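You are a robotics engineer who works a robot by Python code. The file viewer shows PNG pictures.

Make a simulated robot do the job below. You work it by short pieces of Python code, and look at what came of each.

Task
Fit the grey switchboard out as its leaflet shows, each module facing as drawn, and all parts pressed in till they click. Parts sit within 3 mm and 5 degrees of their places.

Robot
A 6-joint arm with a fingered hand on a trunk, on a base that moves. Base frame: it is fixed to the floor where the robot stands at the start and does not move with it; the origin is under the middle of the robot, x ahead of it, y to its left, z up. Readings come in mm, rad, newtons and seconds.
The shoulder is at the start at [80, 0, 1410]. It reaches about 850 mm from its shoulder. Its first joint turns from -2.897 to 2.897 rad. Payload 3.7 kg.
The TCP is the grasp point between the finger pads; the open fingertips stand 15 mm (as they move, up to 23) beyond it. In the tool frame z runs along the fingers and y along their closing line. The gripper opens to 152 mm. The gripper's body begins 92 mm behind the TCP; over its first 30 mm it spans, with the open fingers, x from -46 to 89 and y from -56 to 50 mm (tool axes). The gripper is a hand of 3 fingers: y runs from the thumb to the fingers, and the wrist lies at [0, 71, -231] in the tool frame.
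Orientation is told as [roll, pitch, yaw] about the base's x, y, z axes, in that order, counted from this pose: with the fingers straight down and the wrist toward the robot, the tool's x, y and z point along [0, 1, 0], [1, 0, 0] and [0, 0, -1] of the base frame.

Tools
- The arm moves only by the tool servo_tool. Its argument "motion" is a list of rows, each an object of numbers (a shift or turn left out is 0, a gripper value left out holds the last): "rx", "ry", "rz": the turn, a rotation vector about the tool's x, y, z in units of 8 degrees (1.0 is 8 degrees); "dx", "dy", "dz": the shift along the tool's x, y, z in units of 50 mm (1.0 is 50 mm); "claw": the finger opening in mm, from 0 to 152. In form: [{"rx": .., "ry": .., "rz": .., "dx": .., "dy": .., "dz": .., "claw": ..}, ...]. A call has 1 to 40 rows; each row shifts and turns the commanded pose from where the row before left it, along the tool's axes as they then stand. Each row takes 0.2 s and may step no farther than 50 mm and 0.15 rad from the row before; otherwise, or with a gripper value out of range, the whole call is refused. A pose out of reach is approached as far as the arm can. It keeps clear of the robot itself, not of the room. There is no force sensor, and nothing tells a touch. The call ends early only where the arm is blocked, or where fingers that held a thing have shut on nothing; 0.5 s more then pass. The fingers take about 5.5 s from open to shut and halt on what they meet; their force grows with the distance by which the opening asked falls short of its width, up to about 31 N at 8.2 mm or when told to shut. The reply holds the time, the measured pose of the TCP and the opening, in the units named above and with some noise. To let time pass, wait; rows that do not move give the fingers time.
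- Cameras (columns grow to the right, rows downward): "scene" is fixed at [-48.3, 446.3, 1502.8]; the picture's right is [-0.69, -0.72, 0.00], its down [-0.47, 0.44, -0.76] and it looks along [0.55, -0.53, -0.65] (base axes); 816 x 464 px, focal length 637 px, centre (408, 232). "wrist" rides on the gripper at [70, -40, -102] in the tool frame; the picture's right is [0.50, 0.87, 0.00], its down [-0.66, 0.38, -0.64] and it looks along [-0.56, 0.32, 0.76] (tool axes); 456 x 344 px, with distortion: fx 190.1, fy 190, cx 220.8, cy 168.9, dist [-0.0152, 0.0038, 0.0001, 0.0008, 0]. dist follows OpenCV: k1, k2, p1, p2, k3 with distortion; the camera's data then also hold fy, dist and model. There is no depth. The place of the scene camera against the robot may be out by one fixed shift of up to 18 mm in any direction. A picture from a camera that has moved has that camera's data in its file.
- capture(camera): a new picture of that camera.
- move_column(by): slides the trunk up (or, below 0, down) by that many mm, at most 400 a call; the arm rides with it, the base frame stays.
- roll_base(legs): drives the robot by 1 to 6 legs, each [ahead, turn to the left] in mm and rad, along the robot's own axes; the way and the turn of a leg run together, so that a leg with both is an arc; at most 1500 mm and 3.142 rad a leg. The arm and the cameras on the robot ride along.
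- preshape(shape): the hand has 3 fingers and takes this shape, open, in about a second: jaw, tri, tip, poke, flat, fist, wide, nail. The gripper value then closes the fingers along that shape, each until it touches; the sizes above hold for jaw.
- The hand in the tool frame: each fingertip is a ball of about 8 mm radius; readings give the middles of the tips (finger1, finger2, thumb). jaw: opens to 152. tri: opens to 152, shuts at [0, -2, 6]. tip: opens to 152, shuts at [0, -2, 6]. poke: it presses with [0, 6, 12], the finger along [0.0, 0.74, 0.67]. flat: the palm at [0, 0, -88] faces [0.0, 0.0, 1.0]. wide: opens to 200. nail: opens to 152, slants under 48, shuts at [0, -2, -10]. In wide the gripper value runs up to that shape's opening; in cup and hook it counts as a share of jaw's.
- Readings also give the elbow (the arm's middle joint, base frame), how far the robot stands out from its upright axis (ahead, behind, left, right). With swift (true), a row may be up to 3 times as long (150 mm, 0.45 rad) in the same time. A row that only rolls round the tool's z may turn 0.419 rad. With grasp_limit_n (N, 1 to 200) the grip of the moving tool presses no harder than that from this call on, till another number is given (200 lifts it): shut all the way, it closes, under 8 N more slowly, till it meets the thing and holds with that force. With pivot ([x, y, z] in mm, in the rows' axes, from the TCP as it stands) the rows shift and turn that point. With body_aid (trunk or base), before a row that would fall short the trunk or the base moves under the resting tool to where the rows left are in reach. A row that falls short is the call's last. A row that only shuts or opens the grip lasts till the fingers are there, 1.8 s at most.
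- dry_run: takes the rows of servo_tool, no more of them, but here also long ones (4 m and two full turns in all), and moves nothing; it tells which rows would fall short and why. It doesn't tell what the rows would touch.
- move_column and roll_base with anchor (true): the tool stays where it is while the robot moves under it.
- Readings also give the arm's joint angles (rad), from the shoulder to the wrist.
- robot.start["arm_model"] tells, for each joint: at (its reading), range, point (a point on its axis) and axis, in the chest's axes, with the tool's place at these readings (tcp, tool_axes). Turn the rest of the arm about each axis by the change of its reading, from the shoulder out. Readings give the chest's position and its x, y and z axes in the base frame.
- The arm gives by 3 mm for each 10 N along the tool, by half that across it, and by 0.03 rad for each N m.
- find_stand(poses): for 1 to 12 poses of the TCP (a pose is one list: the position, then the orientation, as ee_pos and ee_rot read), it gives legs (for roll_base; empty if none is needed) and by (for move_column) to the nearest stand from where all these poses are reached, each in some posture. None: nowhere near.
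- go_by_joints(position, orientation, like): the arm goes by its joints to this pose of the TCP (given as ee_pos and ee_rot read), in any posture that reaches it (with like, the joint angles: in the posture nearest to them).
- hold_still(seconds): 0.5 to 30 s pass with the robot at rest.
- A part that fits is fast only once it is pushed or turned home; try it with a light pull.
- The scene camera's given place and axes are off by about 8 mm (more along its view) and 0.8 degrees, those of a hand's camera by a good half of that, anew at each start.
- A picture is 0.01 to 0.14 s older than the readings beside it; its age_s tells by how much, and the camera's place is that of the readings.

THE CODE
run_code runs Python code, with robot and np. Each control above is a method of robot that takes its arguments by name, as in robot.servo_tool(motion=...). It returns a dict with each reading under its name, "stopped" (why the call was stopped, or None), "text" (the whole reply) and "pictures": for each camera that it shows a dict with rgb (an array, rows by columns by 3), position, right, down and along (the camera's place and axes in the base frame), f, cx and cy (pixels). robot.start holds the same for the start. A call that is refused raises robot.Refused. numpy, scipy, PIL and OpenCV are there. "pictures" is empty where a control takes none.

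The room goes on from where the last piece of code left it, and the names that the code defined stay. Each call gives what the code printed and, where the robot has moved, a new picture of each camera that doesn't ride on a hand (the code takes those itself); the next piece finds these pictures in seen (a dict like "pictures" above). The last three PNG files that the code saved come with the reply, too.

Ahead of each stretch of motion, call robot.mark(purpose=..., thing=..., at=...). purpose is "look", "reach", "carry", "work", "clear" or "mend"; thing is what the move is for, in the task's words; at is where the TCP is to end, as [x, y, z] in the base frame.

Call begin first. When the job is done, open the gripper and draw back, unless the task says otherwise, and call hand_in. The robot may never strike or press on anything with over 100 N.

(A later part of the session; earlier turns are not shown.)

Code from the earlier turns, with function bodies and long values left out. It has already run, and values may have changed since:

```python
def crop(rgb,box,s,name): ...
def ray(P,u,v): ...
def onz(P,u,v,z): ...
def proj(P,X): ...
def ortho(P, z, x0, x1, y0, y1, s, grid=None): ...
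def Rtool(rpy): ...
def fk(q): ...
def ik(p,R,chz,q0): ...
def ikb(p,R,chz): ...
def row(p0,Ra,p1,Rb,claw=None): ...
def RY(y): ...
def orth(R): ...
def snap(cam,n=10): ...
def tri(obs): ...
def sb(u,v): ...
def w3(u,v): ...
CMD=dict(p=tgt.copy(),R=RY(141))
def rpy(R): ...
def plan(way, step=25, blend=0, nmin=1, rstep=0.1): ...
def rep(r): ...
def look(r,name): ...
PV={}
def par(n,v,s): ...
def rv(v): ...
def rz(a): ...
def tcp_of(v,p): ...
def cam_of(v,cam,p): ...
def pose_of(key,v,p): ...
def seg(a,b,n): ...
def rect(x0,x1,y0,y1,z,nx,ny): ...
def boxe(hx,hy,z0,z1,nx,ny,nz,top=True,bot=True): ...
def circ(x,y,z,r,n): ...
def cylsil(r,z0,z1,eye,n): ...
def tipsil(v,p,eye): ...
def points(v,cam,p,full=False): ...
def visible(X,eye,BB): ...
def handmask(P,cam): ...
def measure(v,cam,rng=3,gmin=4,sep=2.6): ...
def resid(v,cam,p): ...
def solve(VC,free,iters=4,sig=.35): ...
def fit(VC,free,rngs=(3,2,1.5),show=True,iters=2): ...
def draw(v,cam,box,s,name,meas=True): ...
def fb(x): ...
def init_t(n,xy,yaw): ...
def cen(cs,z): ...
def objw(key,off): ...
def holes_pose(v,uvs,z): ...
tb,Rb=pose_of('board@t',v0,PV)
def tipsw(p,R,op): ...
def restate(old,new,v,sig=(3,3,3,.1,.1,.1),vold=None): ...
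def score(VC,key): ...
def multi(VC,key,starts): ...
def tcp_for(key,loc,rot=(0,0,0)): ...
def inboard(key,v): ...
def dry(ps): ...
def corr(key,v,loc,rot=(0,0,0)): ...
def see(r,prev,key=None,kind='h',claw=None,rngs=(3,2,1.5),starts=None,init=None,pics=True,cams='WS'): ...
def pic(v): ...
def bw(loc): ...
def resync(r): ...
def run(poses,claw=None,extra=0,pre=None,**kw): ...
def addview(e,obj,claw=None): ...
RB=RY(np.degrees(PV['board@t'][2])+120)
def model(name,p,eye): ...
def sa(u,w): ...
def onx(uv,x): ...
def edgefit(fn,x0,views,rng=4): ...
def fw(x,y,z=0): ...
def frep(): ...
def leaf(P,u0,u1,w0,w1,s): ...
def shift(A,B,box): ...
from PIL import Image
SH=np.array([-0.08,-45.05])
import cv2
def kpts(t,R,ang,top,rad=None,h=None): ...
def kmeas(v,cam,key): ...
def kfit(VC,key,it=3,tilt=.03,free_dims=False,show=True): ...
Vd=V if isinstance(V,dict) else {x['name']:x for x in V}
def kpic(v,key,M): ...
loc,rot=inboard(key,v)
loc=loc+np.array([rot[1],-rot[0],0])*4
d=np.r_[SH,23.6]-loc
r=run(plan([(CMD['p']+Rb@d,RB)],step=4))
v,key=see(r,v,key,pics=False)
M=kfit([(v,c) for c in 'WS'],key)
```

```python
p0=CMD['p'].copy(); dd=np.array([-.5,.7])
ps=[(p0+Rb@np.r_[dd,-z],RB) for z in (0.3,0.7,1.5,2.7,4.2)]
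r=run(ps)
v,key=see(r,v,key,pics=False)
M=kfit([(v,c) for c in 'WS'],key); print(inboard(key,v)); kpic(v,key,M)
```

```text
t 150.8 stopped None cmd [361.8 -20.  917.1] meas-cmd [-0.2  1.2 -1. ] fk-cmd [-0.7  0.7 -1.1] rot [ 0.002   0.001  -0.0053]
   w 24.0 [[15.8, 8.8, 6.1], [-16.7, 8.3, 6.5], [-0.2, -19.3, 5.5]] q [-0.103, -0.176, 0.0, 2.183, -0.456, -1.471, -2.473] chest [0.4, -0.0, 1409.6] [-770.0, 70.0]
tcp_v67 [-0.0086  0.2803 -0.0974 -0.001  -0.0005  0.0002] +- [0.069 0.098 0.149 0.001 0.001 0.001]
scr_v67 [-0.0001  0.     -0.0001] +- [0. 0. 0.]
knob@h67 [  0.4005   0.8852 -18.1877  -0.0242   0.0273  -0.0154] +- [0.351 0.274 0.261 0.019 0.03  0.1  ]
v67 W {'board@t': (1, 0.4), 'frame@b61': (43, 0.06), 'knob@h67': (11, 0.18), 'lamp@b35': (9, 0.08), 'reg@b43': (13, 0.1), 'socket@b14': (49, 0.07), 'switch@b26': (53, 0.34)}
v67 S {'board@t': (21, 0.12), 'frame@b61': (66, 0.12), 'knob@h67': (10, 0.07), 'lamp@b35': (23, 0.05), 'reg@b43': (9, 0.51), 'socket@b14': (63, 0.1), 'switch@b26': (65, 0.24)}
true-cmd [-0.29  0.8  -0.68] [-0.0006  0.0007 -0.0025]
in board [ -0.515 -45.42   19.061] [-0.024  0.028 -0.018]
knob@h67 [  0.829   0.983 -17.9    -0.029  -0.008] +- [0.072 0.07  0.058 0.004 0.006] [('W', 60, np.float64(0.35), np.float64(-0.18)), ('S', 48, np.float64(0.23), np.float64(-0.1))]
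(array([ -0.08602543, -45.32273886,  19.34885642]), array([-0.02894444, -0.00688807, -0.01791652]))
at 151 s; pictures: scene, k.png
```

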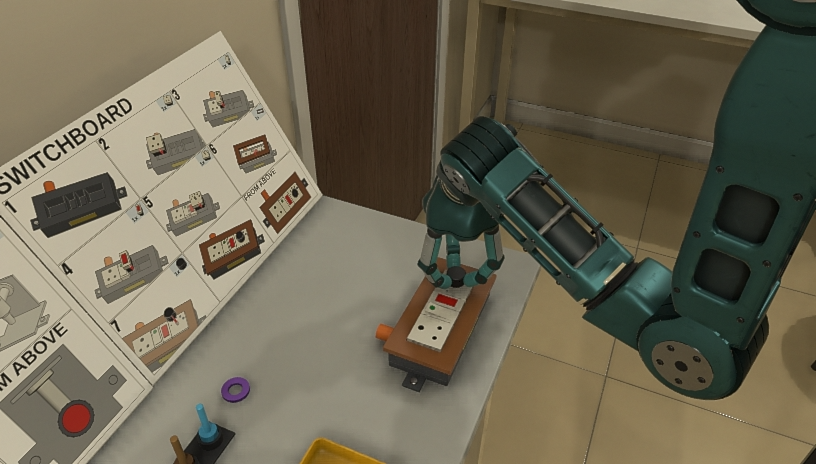

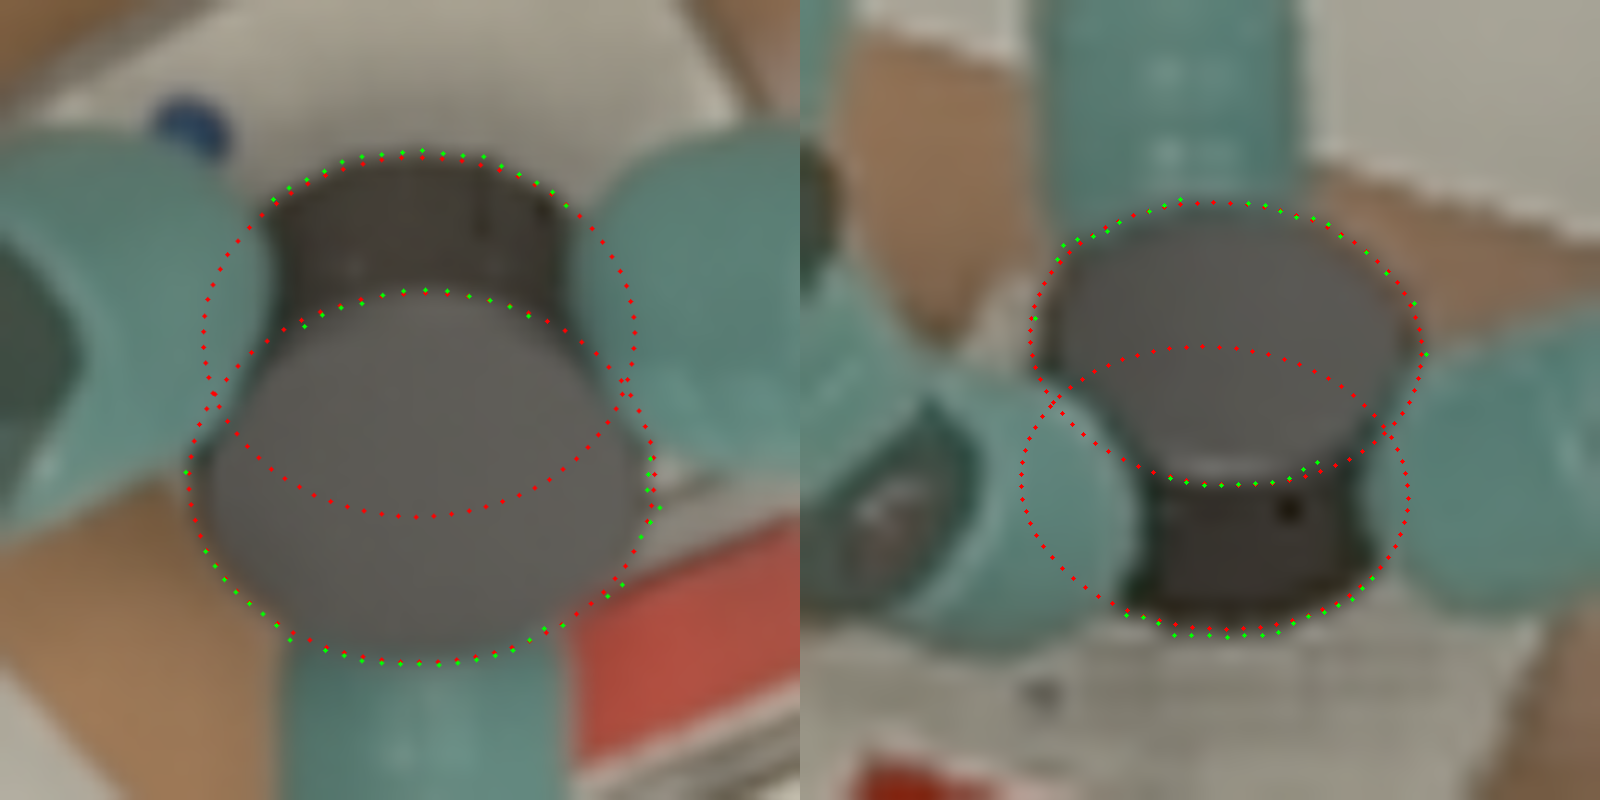

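```python
p0=CMD['p'].copy()
ps=[(p0+Rb@np.r_[0,0.15,-z],RB) for z in (1.5,3.7,5.7,6.9)]
r=run(ps)
v,key=see(r,v,key,pics=False)
M=kfit([(v,c) for c in 'WS'],key); print(inboard(key,v)); kpic(v,key,M)
for n in [10,11,12,13,14,15,16,22,23,24,25,26,32,33,34,35,41,42,43]:
    x=Vd['v%d'%n]; t,R=tcp_of(x,PV); k=[k for k in PV if k.endswith('@b%d'%n)][0]
    print(k,PV[k][:3].round(2),'cmd',(Rb.T@(x['cp']-bw((0,0,0)))).round(2),'true',(Rb.T@(t-bw((0,0,0)))).round(2),x['r']['width'],x['r']['time_s'])
```

```text
t 152.1 stopped None cmd [361.8 -19.9 910.2] meas-cmd [0.3 1.6 0.8] fk-cmd [-0.9  0.9 -0.4] rot [ 0.0026  0.0018 -0.0053]
   w 24.7 [[15.7, 9.1, 5.2], [-16.7, 8.3, 6.5], [-0.2, -19.3, 5.5]] q [-0.103, -0.182, 0.0, 2.164, -0.456, -1.449, -2.461] chest [0.6, 0.1, 1409.6] [-770.0, 70.0]
tcp_v68 [-0.0255  0.1677  0.0767 -0.0015 -0.0006  0.    ] +- [0.064 0.097 0.144 0.001 0.001 0.001]
scr_v68 [-0.0001  0.     -0.0001] +- [0. 0. 0.]
knob@h68 [  0.6166   1.0048 -17.805   -0.018    0.0244  -0.0148] +- [0.391 0.288 0.259 0.021 0.033 0.1  ]
v68 W {'board@t': (2, 0.49), 'frame@b61': (43, 0.08), 'knob@h68': (10, 0.1), 'lamp@b35': (11, 0.03), 'reg@b43': (9, 0.1), 'socket@b14': (50, 0.07), 'switch@b26': (52, 0.32)}
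v68 S {'board@t': (21, 0.11), 'frame@b61': (64, 0.13), 'knob@h68': (9, 0.08), 'lamp@b35': (23, 0.05), 'reg@b43': (6, 0.22), 'socket@b14': (63, 0.1), 'switch@b26': (66, 0.23)}
true-cmd [-0.21  0.84  0.14] [-0.0004  0.001  -0.0028]
in board [ -0.217 -45.14   13.365] [-0.018  0.025 -0.018]
knob@h68 [  0.9     1.102 -17.394  -0.014   0.001] +- [0.092 0.061 0.049 0.004 0.007] [('W', 61, np.float64(0.36), np.float64(-0.2)), ('S', 56, np.float64(0.19), np.float64(-0.04))]
(array([  0.06730057, -45.04377686,  13.77596515]), array([-0.01376037,  0.00216239, -0.01761272]))
socket@b10 [ -0.39  44.99 -11.97] cmd [-0.02 44.78 40.59] true [ 0.56 43.48 24.42] 67.2 26.1
socket@b11 [ -0.08  45.02 -12.53] cmd [-0.02 44.78 39.59] true [ 0.16 44.99 39.72] 21.2 28.2
socket@b12 [ -0.01  45.17 -19.01] cmd [-0.02 44.78 21.59] true [ 1.18 45.06 29.75] 13.9 29.9
socket@b13 [ -0.04  45.35 -19.01] cmd [-0.02 44.78 17.59] true [ 1.   45.12 30.05] 13.7 30.8
socket@b14 [ -0.08  44.9  -18.74] cmd [-3.02 44.78 18.59] true [-2.84 45.43 19.04] 65.6 34.3
socket@b15 [  0.04  44.84 -18.78] cmd [-3.02 44.78 18.59] true [-3.89 45.36 18.26] 53.7 36.0
socket@b16 [  0.15  44.88 -18.49] cmd [-3.02 44.78 21.09] true [-3.45 45.25 19.45] 50.8 36.9
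switch@b22 [-0.14 11.05 -5.26] cmd [-12.9    9.48  28.21] true [-12.55   7.94  29.81] 42.1 51.7
switch@b23 [-0.67 11.86 -5.32] cmd [-6.01  9.8  51.  ] true [-4.5   9.26 50.41] 11.8 54.0
switch@b24 [ -0.54  10.62 -10.13] cmd [-6.01 11.   38.  ] true [-4.29 10.89 40.37] 0.0 55.7
switch@b25 [ -0.08  10.4  -18.31] cmd [-6.01 11.2  21.  ] true [-4.   11.83 33.  ] 0.0 57.2
switch@b26 [ -0.14  11.17 -18.76] cmd [118.18 195.15   5.01] true [119.09 194.86   4.68] 44.0 60.9
lamp@b32 [ -0.01 -11.47  -4.56] cmd [ -9.   -12.95  33.19] true [ -9.07 -13.7   33.48] 42.0 71.2
lamp@b33 [  1.97 -11.87 -12.28] cmd [  0.01 -14.7   36.5 ] true [ -0.05 -14.91  39.28] 0.0 74.9
lamp@b34 [  0.35 -12.79 -18.35] cmd [  0.01 -14.5   19.  ] true [ -0.11 -14.39  31.89] 0.0 76.3
lamp@b35 [  0.07 -11.32 -19.2 ] cmd [28.   -0.98 52.  ] true [28.18 -1.37 51.39] 67.9 78.2
reg@b41 [  0.   -44.99  -4.26] cmd [ -4.54 -44.88  31.93] true [ -4.57 -44.75  31.39] 67.2 89.7
reg@b42 [  0.57 -45.08 -13.23] cmd [  0.03 -45.9   35.  ] true [  0.46 -45.95  36.15] 17.8 93.6
reg@b43 [ -0.08 -45.05 -18.69] cmd [  0.03 -45.7   17.3 ] true [  0.52 -46.31  30.28] 18.5 95.0
at 152 s; pictures: scene, k.png
```

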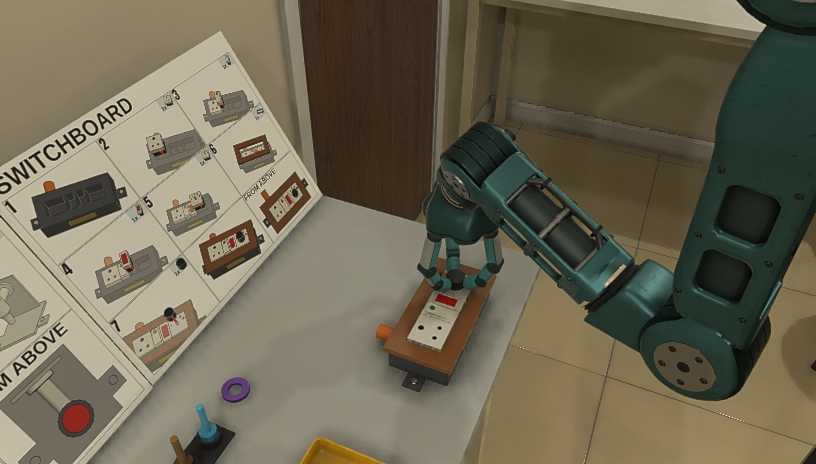

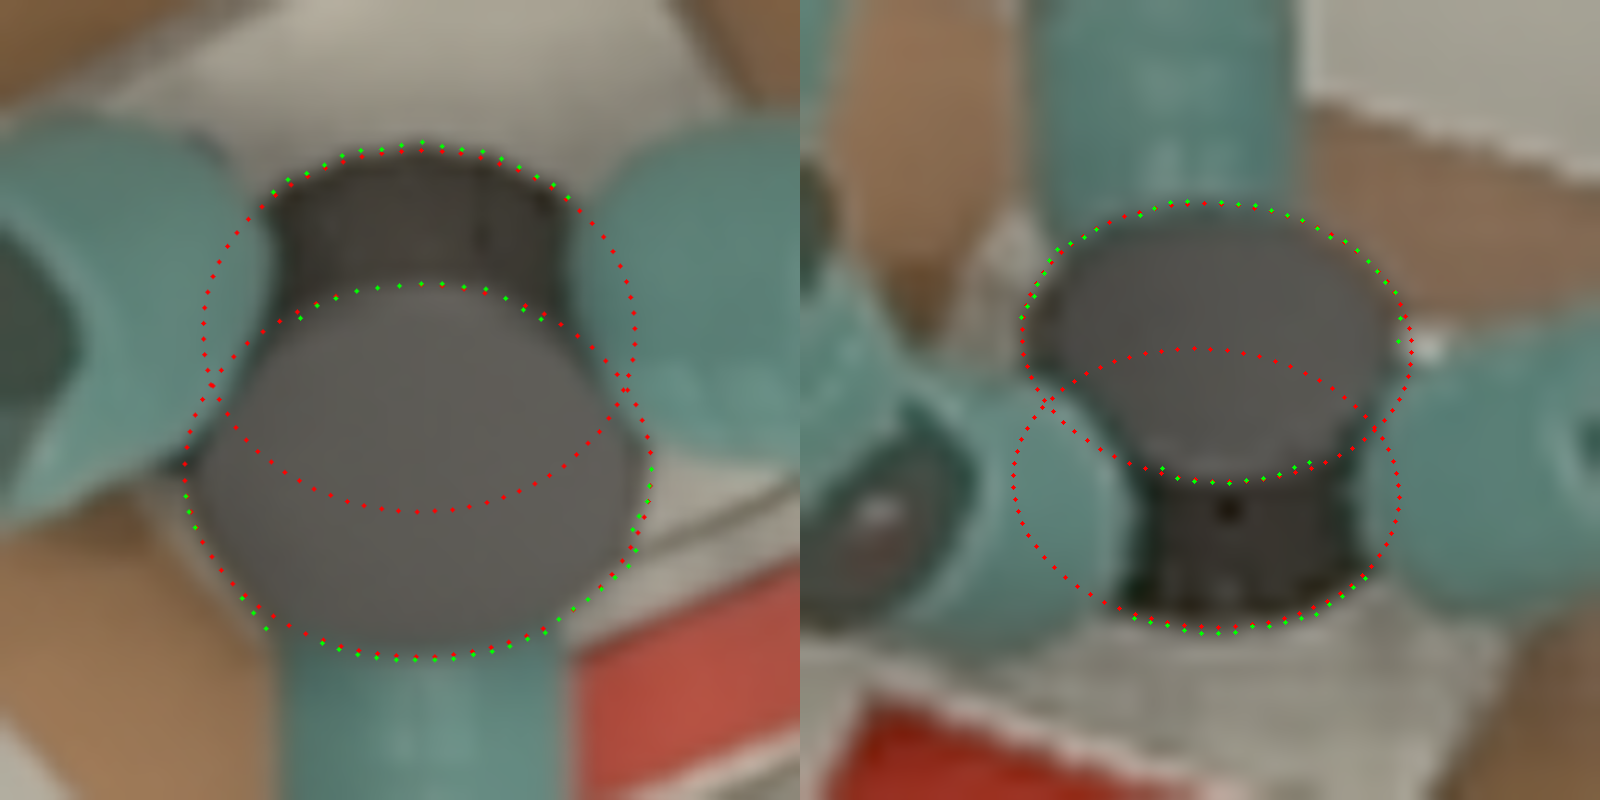

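```python
p0=CMD['p'].copy(); zb=bw((0,0,0))[2]
at=lambda z: np.array([p0[0],p0[1],zb+z])
robot.mark(purpose='work',thing='black knob (press till it clicks)',at=at(44.3).tolist())
r=run([],claw=31,extra=3)
r=run([(at(37),RB),(at(46),RB),(at(49),RB)],claw=[31,31,0],extra=1)
v,key=see(r,v,key,kind='b',pics=False)
M=kfit([(v,c) for c in 'WS'],key); print(inboard(key,v)); kpic(v,key,M); pic(v)
```

```text
t 153.4 stopped None cmd [361.8 -19.9 910.2] meas-cmd [0.1 1.4 0.8] fk-cmd [-0.9  0.7 -0.4] rot [ 0.002   0.001  -0.0053]
   w 31.6 [[20.3, 10.3, 6.3], [-20.2, 11.3, 6.3], [0.6, -23.4, 6.4]] q [-0.103, -0.182, 0.0, 2.164, -0.457, -1.449, -2.461] chest [0.4, -0.0, 1409.6] [-770.0, 70.0]
t 154.7 stopped None cmd [361.8 -19.9 928.2] meas-cmd [ 0.2  2.  -0.1] fk-cmd [-0.6  0.9 -0.2] rot [ 0.002   0.001  -0.0053]
   w 5.2 [[11.3, 5.8, 7.4], [-11.8, 6.0, 6.5], [0.2, -10.5, 7.1]] q [-0.103, -0.164, 0.0, 2.22, -0.454, -1.515, -2.492] chest [0.4, -0.0, 1409.6] [-770.0, 70.0]
tcp_v69 [-0.2887  0.0532  0.0946 -0.0004 -0.0001  0.0004] +- [0.084 0.099 0.159 0.001 0.001 0.001]
scr_v69 [-0.0001  0.     -0.    ] +- [0. 0. 0.]
knob@b69 [ -0.0176 -44.9802  13.2168  -0.0005   0.0116  -0.0174] +- [0.251 0.222 0.277 0.022 0.034 0.1  ]
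v69 W {'board@t': (1, 0.03), 'frame@b61': (40, 0.07), 'knob@b69': (12, 0.13), 'lamp@b35': (1, 0.05), 'reg@b43': (22, 0.12), 'socket@b14': (49, 0.09), 'switch@b26': (44, 0.34)}
v69 S {'board@t': (20, 0.12), 'frame@b61': (67, 0.13), 'knob@b69': (13, 0.09), 'lamp@b35': (23, 0.06), 'reg@b43': (20, 0.23), 'socket@b14': (63, 0.1), 'switch@b26': (68, 0.23)}
true-cmd [-0.41  0.81  0.01] [ 0.0005  0.0008 -0.0028]
in board [ -0.018 -44.98   13.217] [-0.     0.012 -0.017]
knob@b69 [  0.058 -45.11   13.328  -0.013  -0.019] +- [0.06  0.052 0.062 0.005 0.01 ] [('W', 36, np.float64(0.12), np.float64(0.0)), ('S', 44, np.float64(0.21), np.float64(-0.02))]
(array([  0.05797035, -45.10984102,  13.32807706]), array([-0.01291513, -0.01932711, -0.01743145]))
at 155 s; pictures: scene, k.png, a.png, b.png
```

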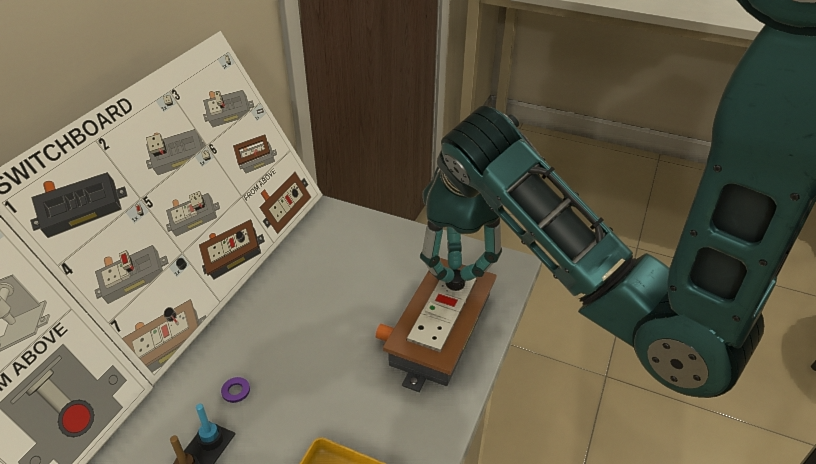

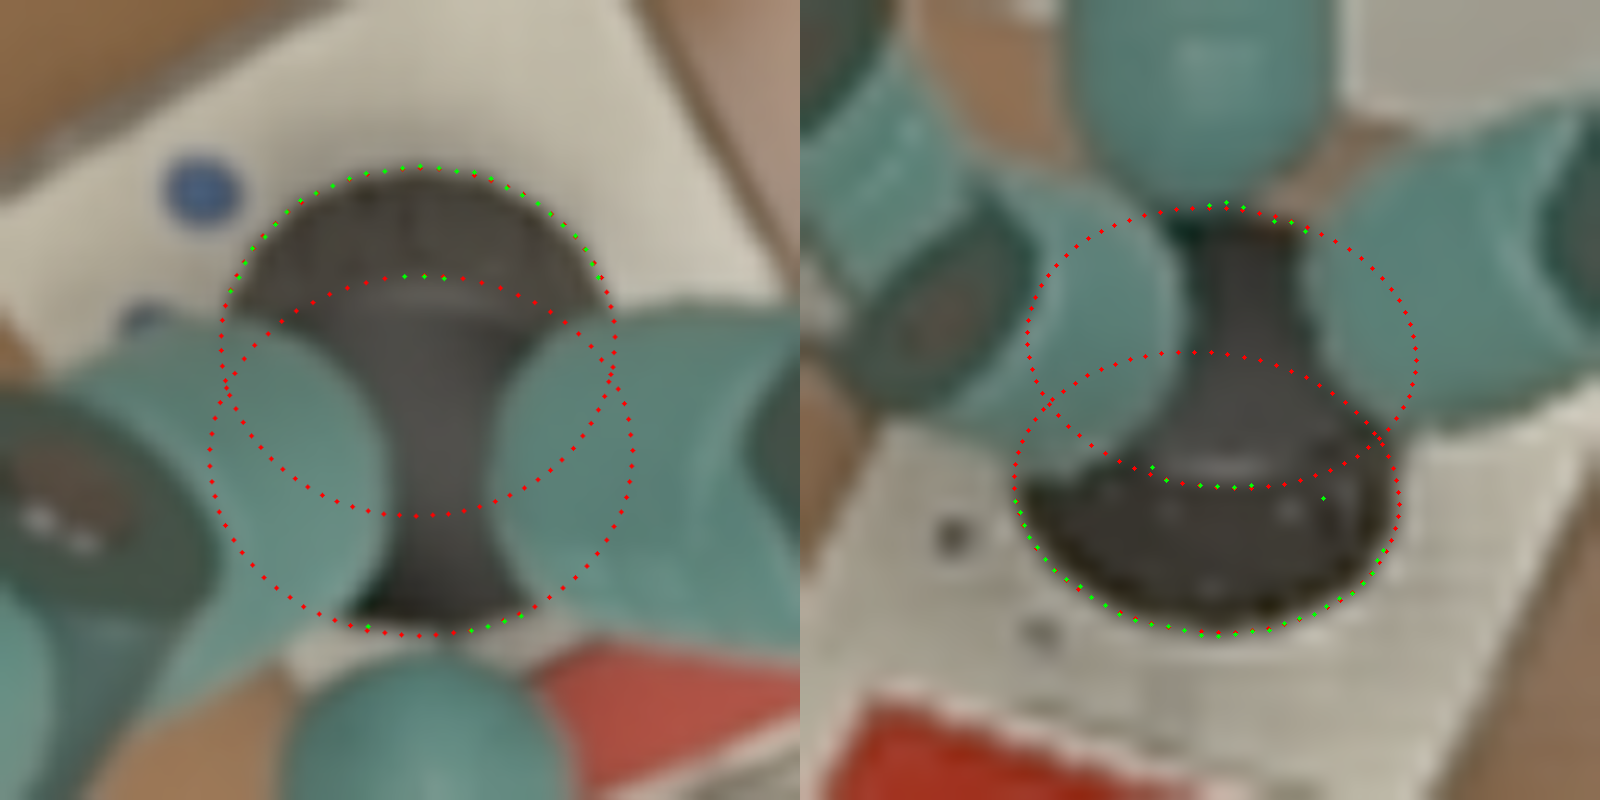

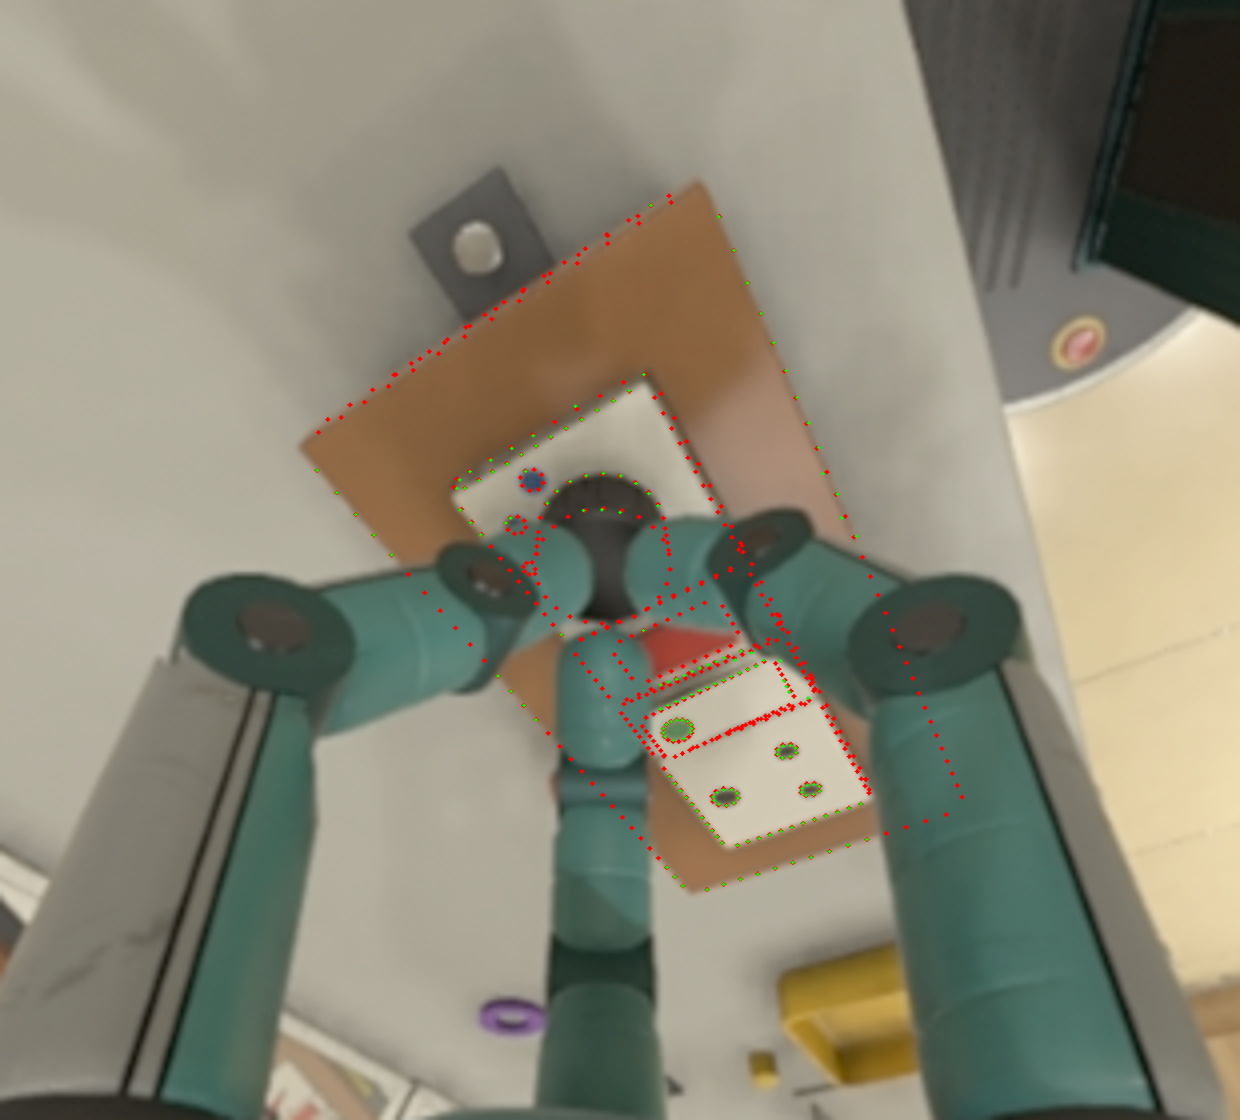

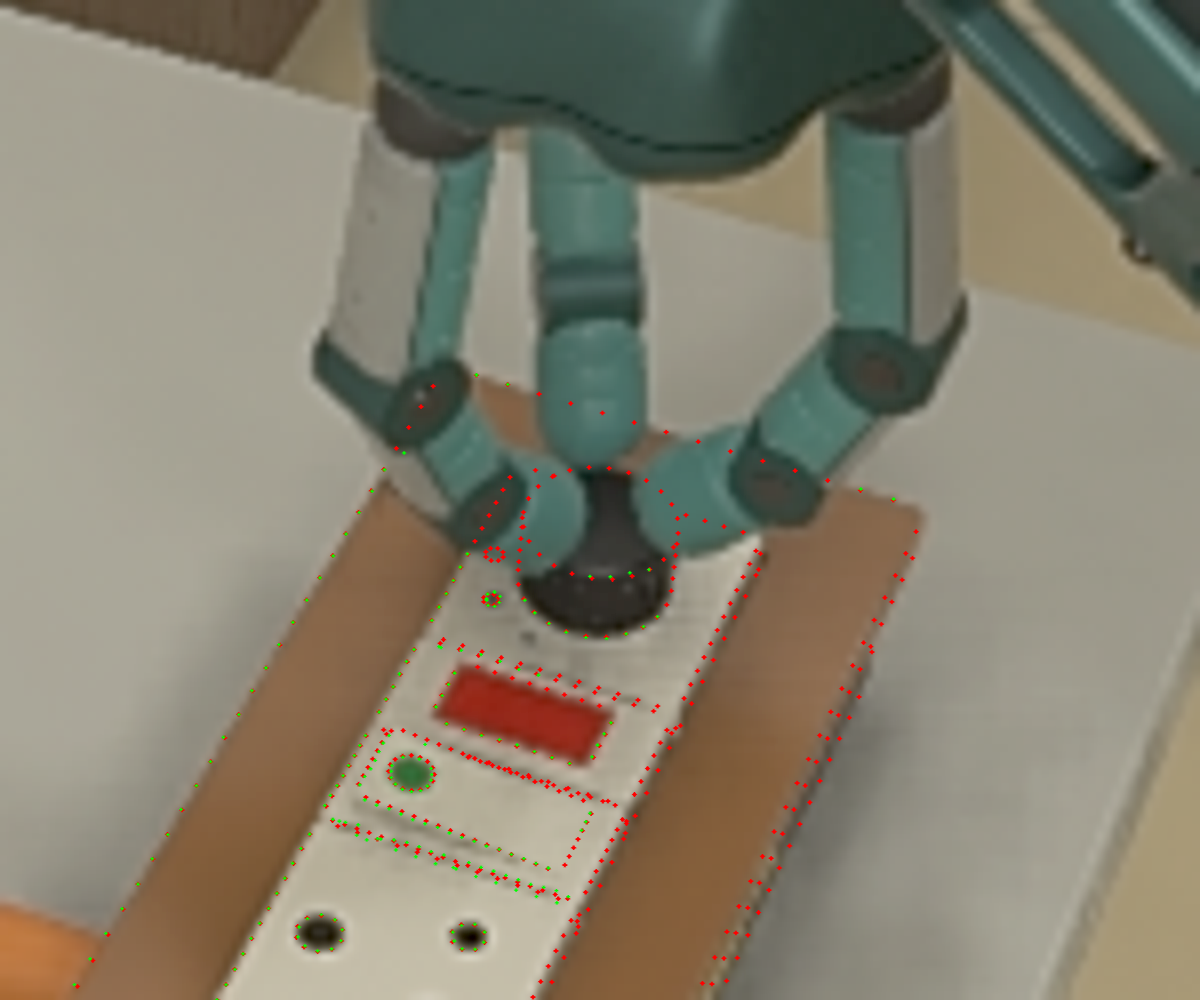

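```python
r=run([(at(z),RB) for z in (47,44.5,41,37.5,34.5,33)],claw=0)
v,key=see(r,v,key,kind='b',pics=False)
M=kfit([(v,c) for c in 'WS'],key); print(inboard(key,v)); kpic(v,key,M)
```

```text
t 156.1 stopped None cmd [361.8 -19.9 912.2] meas-cmd [-0.2  1.1 14.3] fk-cmd [ 2.7  0.3 12.2] rot [-0.003  -0.014  -0.0073]
   w 0.2 [[6.5, 3.6, 5.9], [-6.6, 3.7, 5.8], [0.0, -6.9, 6.0]] q [-0.105, -0.169, 0.0, 2.206, -0.461, -1.485, -2.478] chest [-4.3, 0.4, 1409.6] [-770.0, 70.0]
tcp_v70 [-1.4415 -0.4813  0.3279 -0.0007 -0.0004  0.0025] +- [0.103 0.102 0.186 0.001 0.002 0.001]
scr_v70 [-0.0001  0.     -0.    ] +- [0. 0. 0.]
knob@b70 [  0.1986 -44.8995  13.2208   0.0073  -0.0201  -0.0176] +- [0.292 0.255 0.292 0.03  0.045 0.1  ]
v70 W {'board@t': (1, 1.49), 'frame@b61': (43, 0.08), 'knob@b70': (11, 0.1), 'reg@b43': (28, 0.11), 'socket@b14': (47, 0.09), 'switch@b26': (33, 0.31)}
v70 S {'board@t': (20, 0.1), 'frame@b61': (66, 0.13), 'knob@b70': (11, 0.07), 'lamp@b35': (23, 0.06), 'reg@b43': (29, 0.16), 'socket@b14': (63, 0.1), 'switch@b26': (68, 0.25)}
true-cmd [-0.04  0.19 13.98] [-0.0038 -0.0136 -0.0039]
in board [  0.199 -44.9    13.221] [ 0.007 -0.02  -0.018]
knob@b70 [  0.289 -45.068  13.281  -0.007  -0.054] +- [0.093 0.114 0.092 0.017 0.019] [('W', 28, np.float64(0.11), np.float64(0.01)), ('S', 31, np.float64(0.08), np.float64(0.0))]
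(array([  0.28875575, -45.06785575,  13.28065613]), array([-0.00687604, -0.05416052, -0.01758673]))
at 156 s; pictures: scene, k.png
```

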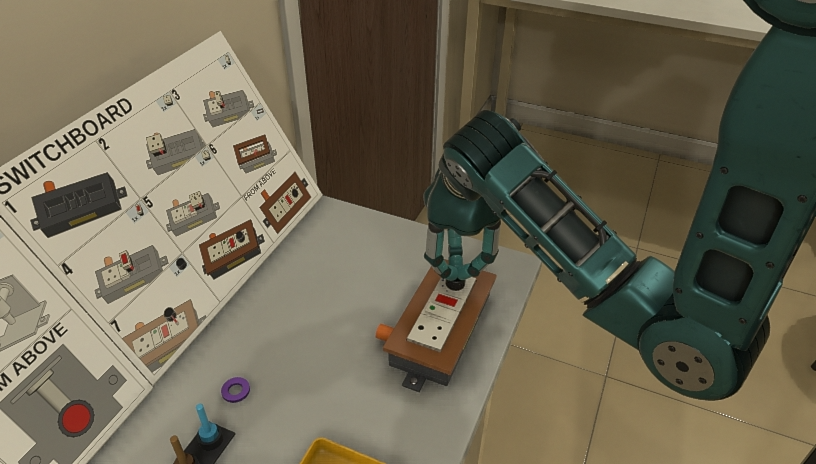

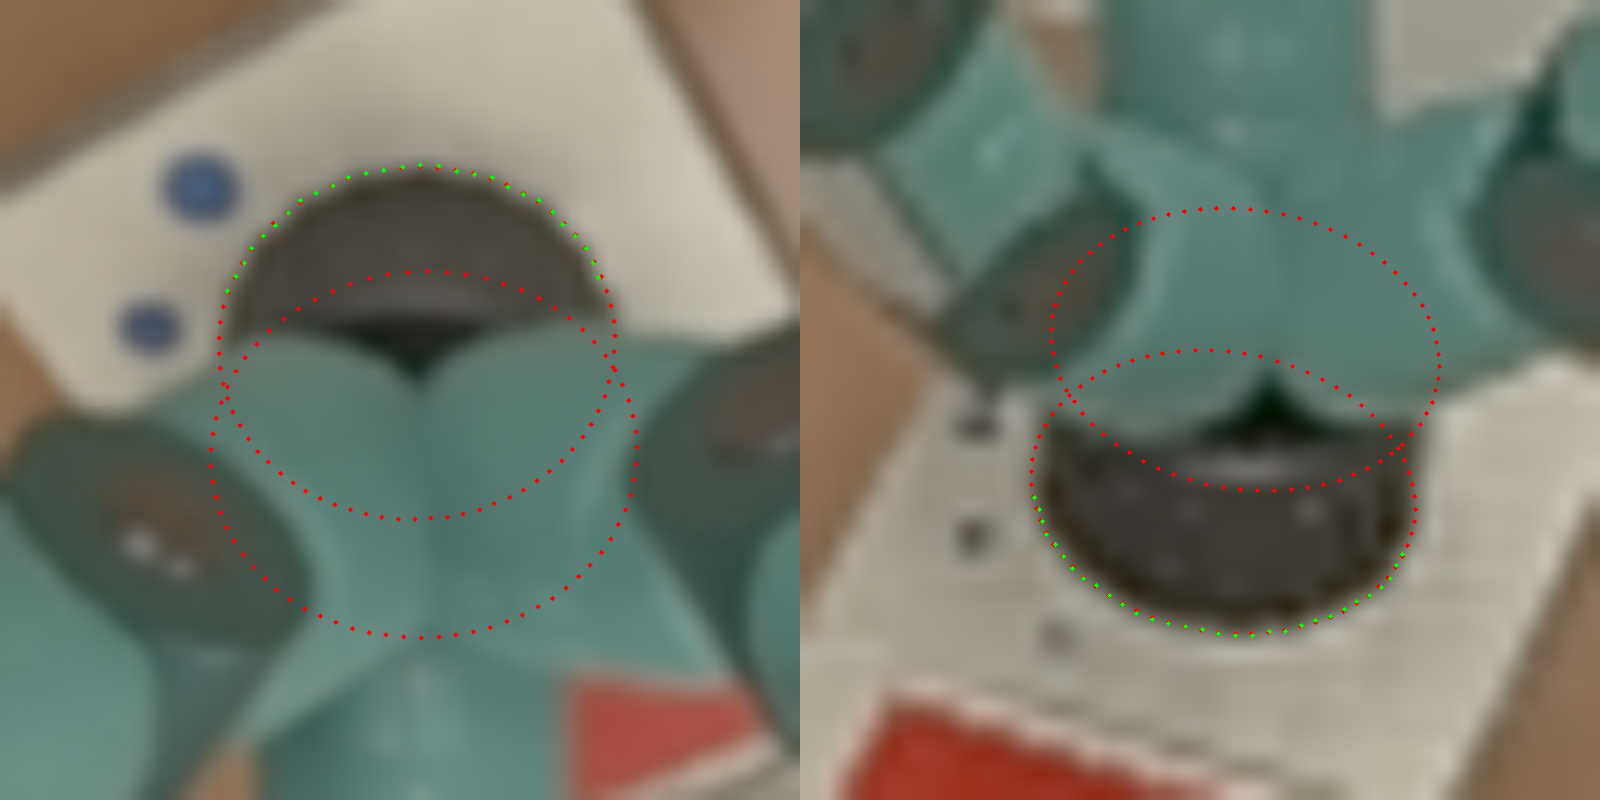

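```python
robot.mark(purpose='work',thing='black knob (light pull check)',at=at(35).tolist())
r=run([(at(40),RB),(at(47),RB),(at(49.5),RB)],claw=[0,0,33],extra=1)
if r['width']<29: r=run([],claw=33,extra=1)
if r['width']>=29 and not r['stopped']:
    r=run([(at(45),RB),(at(37),RB),(at(32.6),RB)],claw=33)
    r=run([],claw=0,extra=1,grasp_limit_n=10)
    v,key=see(r,v,key,kind='b',pics=False)
    M=kfit([(v,c) for c in 'WS'],key); print(inboard(key,v)); kpic(v,key,M)
```

```text
t 157.4 stopped None cmd [361.8 -19.9 928.7] meas-cmd [-0.9  2.7 -0.9] fk-cmd [0.1 2.1 0.5] rot [ 0.002   0.001  -0.0033]
   w 32.2 [[20.2, 11.4, 6.3], [-20.7, 12.1, 5.9], [0.1, -24.4, 6.3]] q [-0.108, -0.161, 0.0, 2.222, -0.456, -1.52, -2.491] chest [0.0, -0.8, 1409.3] [-770.0, 70.0]
t 158.3 stopped None cmd [361.8 -19.9 911.8] meas-cmd [-1.3 -0.  -1.5] fk-cmd [-0.9  1.7 -0.3] rot [ 0.0016  0.0038 -0.0033]
   w 33.8 [[21.4, 11.3, 8.1], [-22.5, 12.8, 6.5], [0.1, -24.4, 6.3]] q [-0.106, -0.18, 0.0, 2.169, -0.457, -1.457, -2.461] chest [0.0, -0.6, 1409.4] [-770.0, 70.0]
t 160.1 stopped None cmd [361.8 -19.9 911.8] meas-cmd [-1.3  1.6 -1.3] fk-cmd [-0.5  1.5 -0.5] rot [ 0.0016  0.0038 -0.0033]
   w 22.8 [[15.8, 8.5, 6.4], [-16.1, 8.2, 6.1], [-0.5, -19.4, 5.9]] q [-0.105, -0.18, 0.0, 2.168, -0.456, -1.454, -2.463] chest [0.0, -0.5, 1409.4] [-770.0, 70.0]
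tcp_v71 [-0.3595  0.5171 -0.3321 -0.0014 -0.0003 -0.0004] +- [0.065 0.098 0.146 0.001 0.001 0.001]
scr_v71 [-0.0001  0.     -0.0001] +- [0. 0. 0.]
knob@b71 [ -0.2459 -44.9235  13.2168  -0.006    0.0297  -0.0179] +- [0.377 0.266 0.22  0.021 0.033 0.1  ]
v71 W {'board@t': (2, 0.45), 'frame@b61': (42, 0.09), 'knob@b71': (11, 0.09), 'lamp@b35': (12, 0.08), 'reg@b43': (9, 0.1), 'socket@b14': (50, 0.11), 'switch@b26': (46, 0.3)}
v71 S {'board@t': (21, 0.11), 'frame@b61': (65, 0.13), 'knob@b71': (9, 0.13), 'lamp@b35': (23, 0.05), 'reg@b43': (6, 0.27), 'socket@b14': (63, 0.1), 'switch@b26': (64, 0.21)}
true-cmd [-0.82  1.36 -0.8 ] [-0.0006  0.0017 -0.0022]
in board [ -0.246 -44.923  13.217] [-0.006  0.03  -0.018]
knob@b71 [  0.04  -44.954  13.509  -0.008   0.009] +- [0.073 0.059 0.048 0.004 0.006] [('W', 62, np.float64(0.31), np.float64(-0.17)), ('S', 58, np.float64(0.19), np.float64(-0.04))]
(array([  0.04034114, -44.9543846 ,  13.5089914 ]), array([-0.00802433,  0.00870939, -0.01792853]))
at 160 s; pictures: scene, k.png
```

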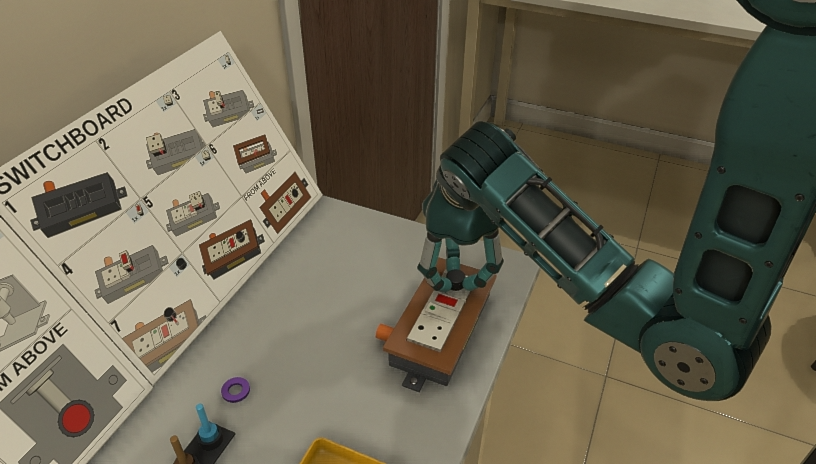

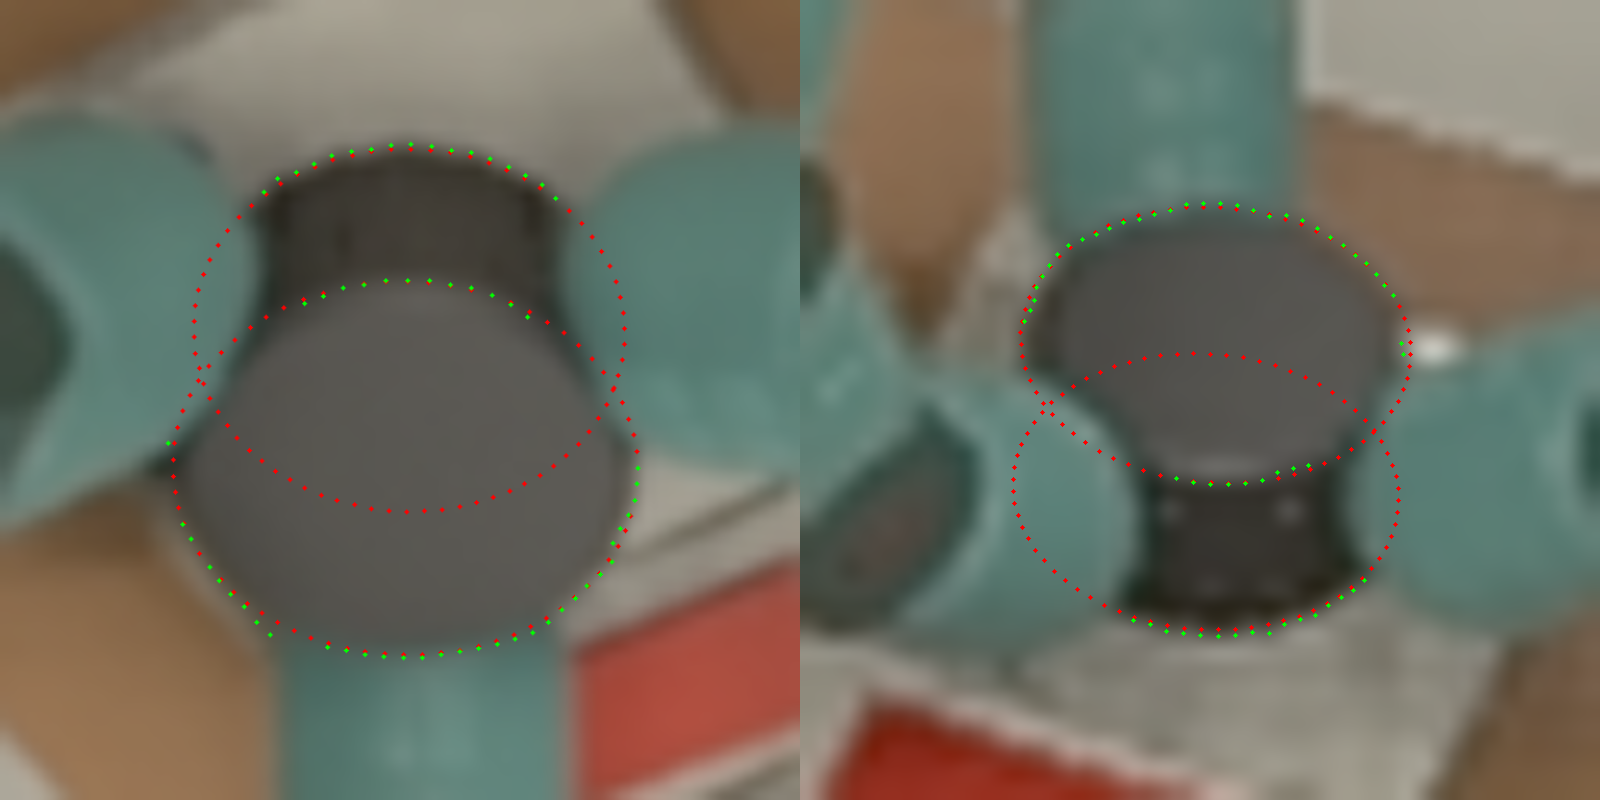

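```python
r=run([(at(33.5),RB),(at(34.5),RB)])
v,key=see(r,v,key,kind='b',pics=False)
M=kfit([(v,c) for c in 'WS'],key); print(inboard(key,v)); kpic(v,key,M)
```

```text
t 161.6 stopped None cmd [361.8 -19.9 913.7] meas-cmd [ 0.3  0.7 -1.1] fk-cmd [-0.6  1.2 -0.2] rot [ 0.002   0.001  -0.0033]
   w 22.8 [[15.8, 8.5, 6.4], [-16.1, 8.2, 6.1], [-0.5, -19.4, 5.9]] q [-0.105, -0.178, 0.0, 2.175, -0.457, -1.463, -2.466] chest [-0.2, -0.6, 1409.4] [-770.0, 70.0]
tcp_v72 [-0.2773  0.4236  0.5251 -0.0009 -0.0005 -0.0002] +- [0.066 0.096 0.149 0.001 0.001 0.001]
scr_v72 [-0.0001  0.     -0.    ] +- [0. 0. 0.]
knob@b72 [  0.0728 -45.3686  16.6386  -0.009    0.0227  -0.0184] +- [0.346 0.261 0.217 0.02  0.031 0.1  ]
v72 W {'board@t': (1, 0.34), 'frame@b61': (43, 0.07), 'knob@b72': (13, 0.11), 'lamp@b35': (10, 0.07), 'reg@b43': (12, 0.09), 'socket@b14': (50, 0.08), 'switch@b26': (51, 0.33)}
v72 S {'board@t': (21, 0.12), 'frame@b61': (65, 0.13), 'knob@b72': (9, 0.09), 'lamp@b35': (23, 0.04), 'reg@b43': (9, 0.33), 'socket@b14': (63, 0.1), 'switch@b26': (66, 0.23)}
true-cmd [-0.38  0.96  0.2 ] [-0.0002  0.0007 -0.0024]
in board [  0.073 -45.369  16.639] [-0.009  0.023 -0.018]
knob@b72 [  0.38  -45.369  17.007  -0.006   0.   ] +- [0.07  0.063 0.052 0.004 0.006] [('W', 60, np.float64(0.3), np.float64(-0.18)), ('S', 56, np.float64(0.21), np.float64(-0.08))]
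(array([  0.38038888, -45.36940721,  17.0066932 ]), array([-0.00574557,  0.00049347, -0.01836903]))
at 162 s; pictures: scene, k.png
```

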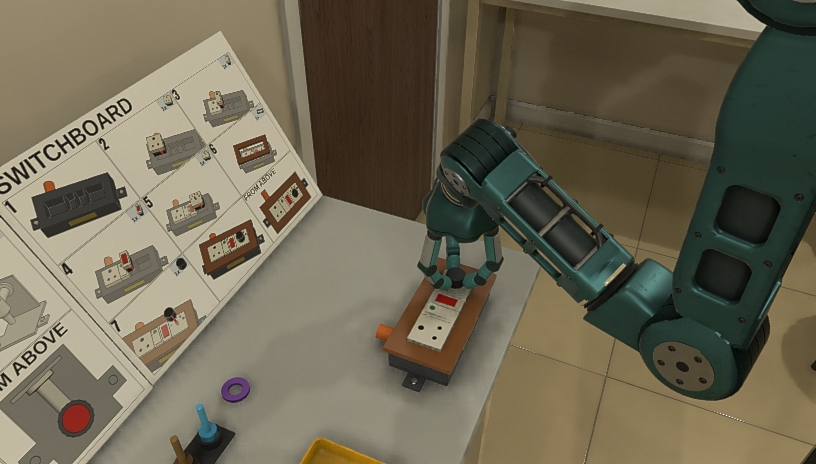

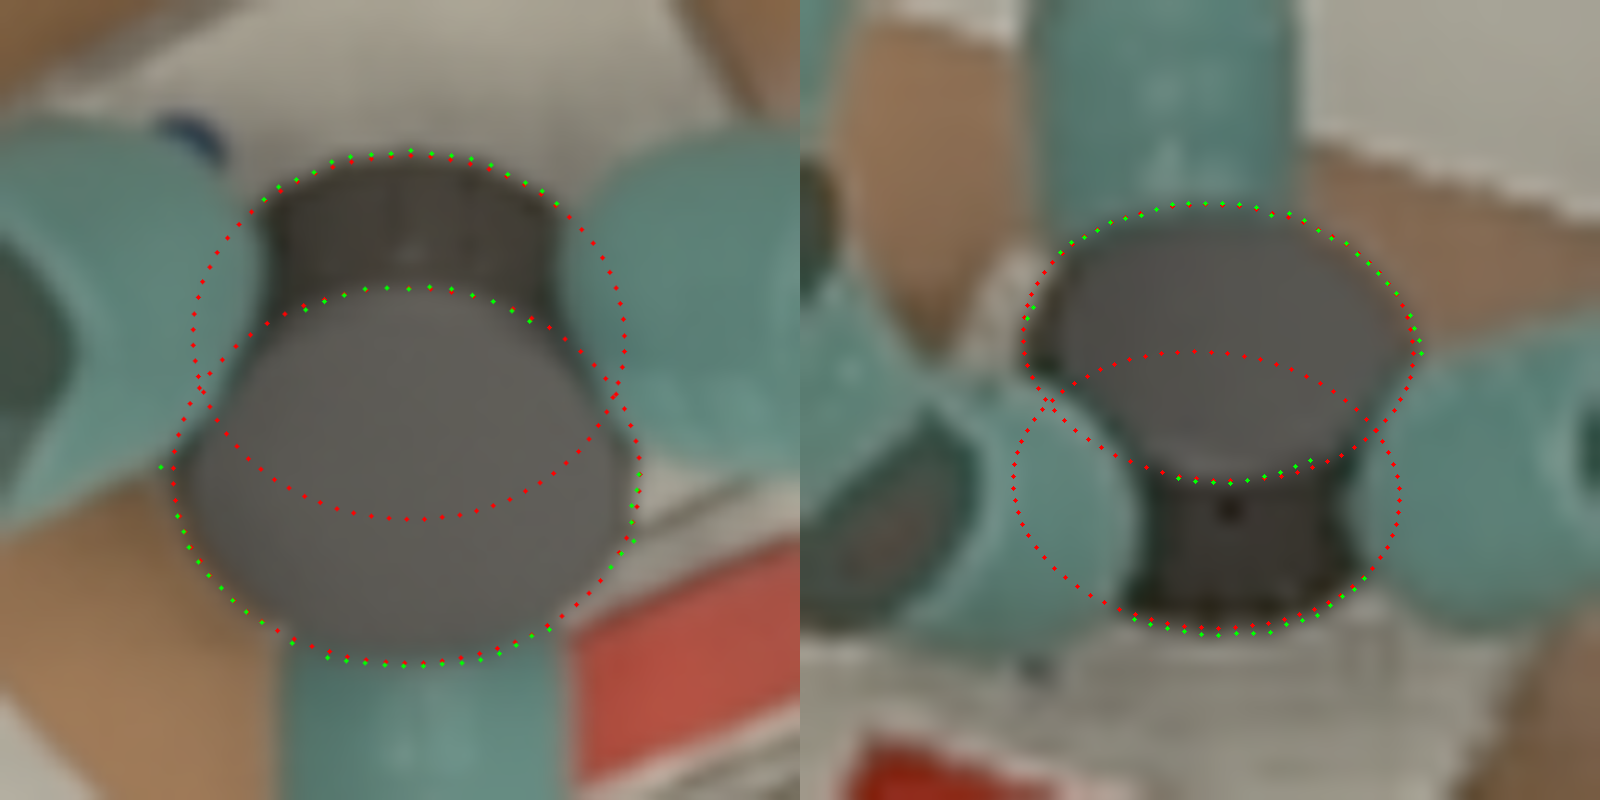

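```python
robot.mark(purpose='mend',thing='black knob (lift clear and seat it again)',at=at(31).tolist())
r=run([(at(z),RB) for z in (37.5,43,48)])
v,key=see(r,v,key,kind='h',init=[0.8,1.0,-17.8,0,0,0],pics=False)
M=kfit([(v,c) for c in 'WS'],key); print(inboard(key,v)); kpic(v,key,M); pic(v)
```

```text
t 162.7 stopped None cmd [361.8 -19.9 927.2] meas-cmd [ 0.   0.2 -1.2] fk-cmd [-1.4  1.4 -1.4] rot [ 0.002   0.001  -0.0033]
   w 23.0 [[15.8, 8.5, 6.4], [-16.1, 8.2, 6.1], [-0.5, -19.4, 5.9]] q [-0.105, -0.168, 0.0, 2.215, -0.454, -1.508, -2.489] chest [0.0, -0.6, 1409.4] [-770.0, 70.0]
tcp_v73 [-0.2946  0.4525 -0.1642 -0.001  -0.0004 -0.0001] +- [0.08  0.095 0.154 0.001 0.001 0.001]
scr_v73 [-0.0001  0.     -0.    ] +- [0. 0. 0.]
knob@h73 [  1.403    0.5644 -18.06    -0.0075   0.0126  -0.001 ] +- [0.282 0.261 0.237 0.021 0.026 0.1  ]
v73 W {'board@t': (1, 0.14), 'frame@b61': (45, 0.06), 'knob@h73': (18, 0.16), 'lamp@b35': (3, 0.12), 'reg@b43': (16, 0.09), 'socket@b14': (49, 0.1), 'switch@b26': (49, 0.39)}
v73 S {'board@t': (21, 0.12), 'frame@b61': (65, 0.14), 'knob@h73': (9, 0.06), 'lamp@b35': (23, 0.07), 'reg@b43': (23, 0.23), 'socket@b14': (63, 0.1), 'switch@b26': (66, 0.24)}
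true-cmd [-0.71  0.9  -0.89] [-0.0001  0.001  -0.002 ]
in board [  0.136 -45.327  29.051] [-0.007  0.014 -0.003]
knob@h73 [  1.375   0.746 -17.728  -0.001   0.001] +- [0.07  0.067 0.059 0.004 0.006] [('W', 54, np.float64(0.3), np.float64(-0.2)), ('S', 54, np.float64(0.23), np.float64(-0.1))]
(array([  0.10844402, -45.14562406,  29.38349141]), array([-0.0007643 ,  0.00247934, -0.00304861]))
at 163 s; pictures: scene, k.png, a.png, b.png
```

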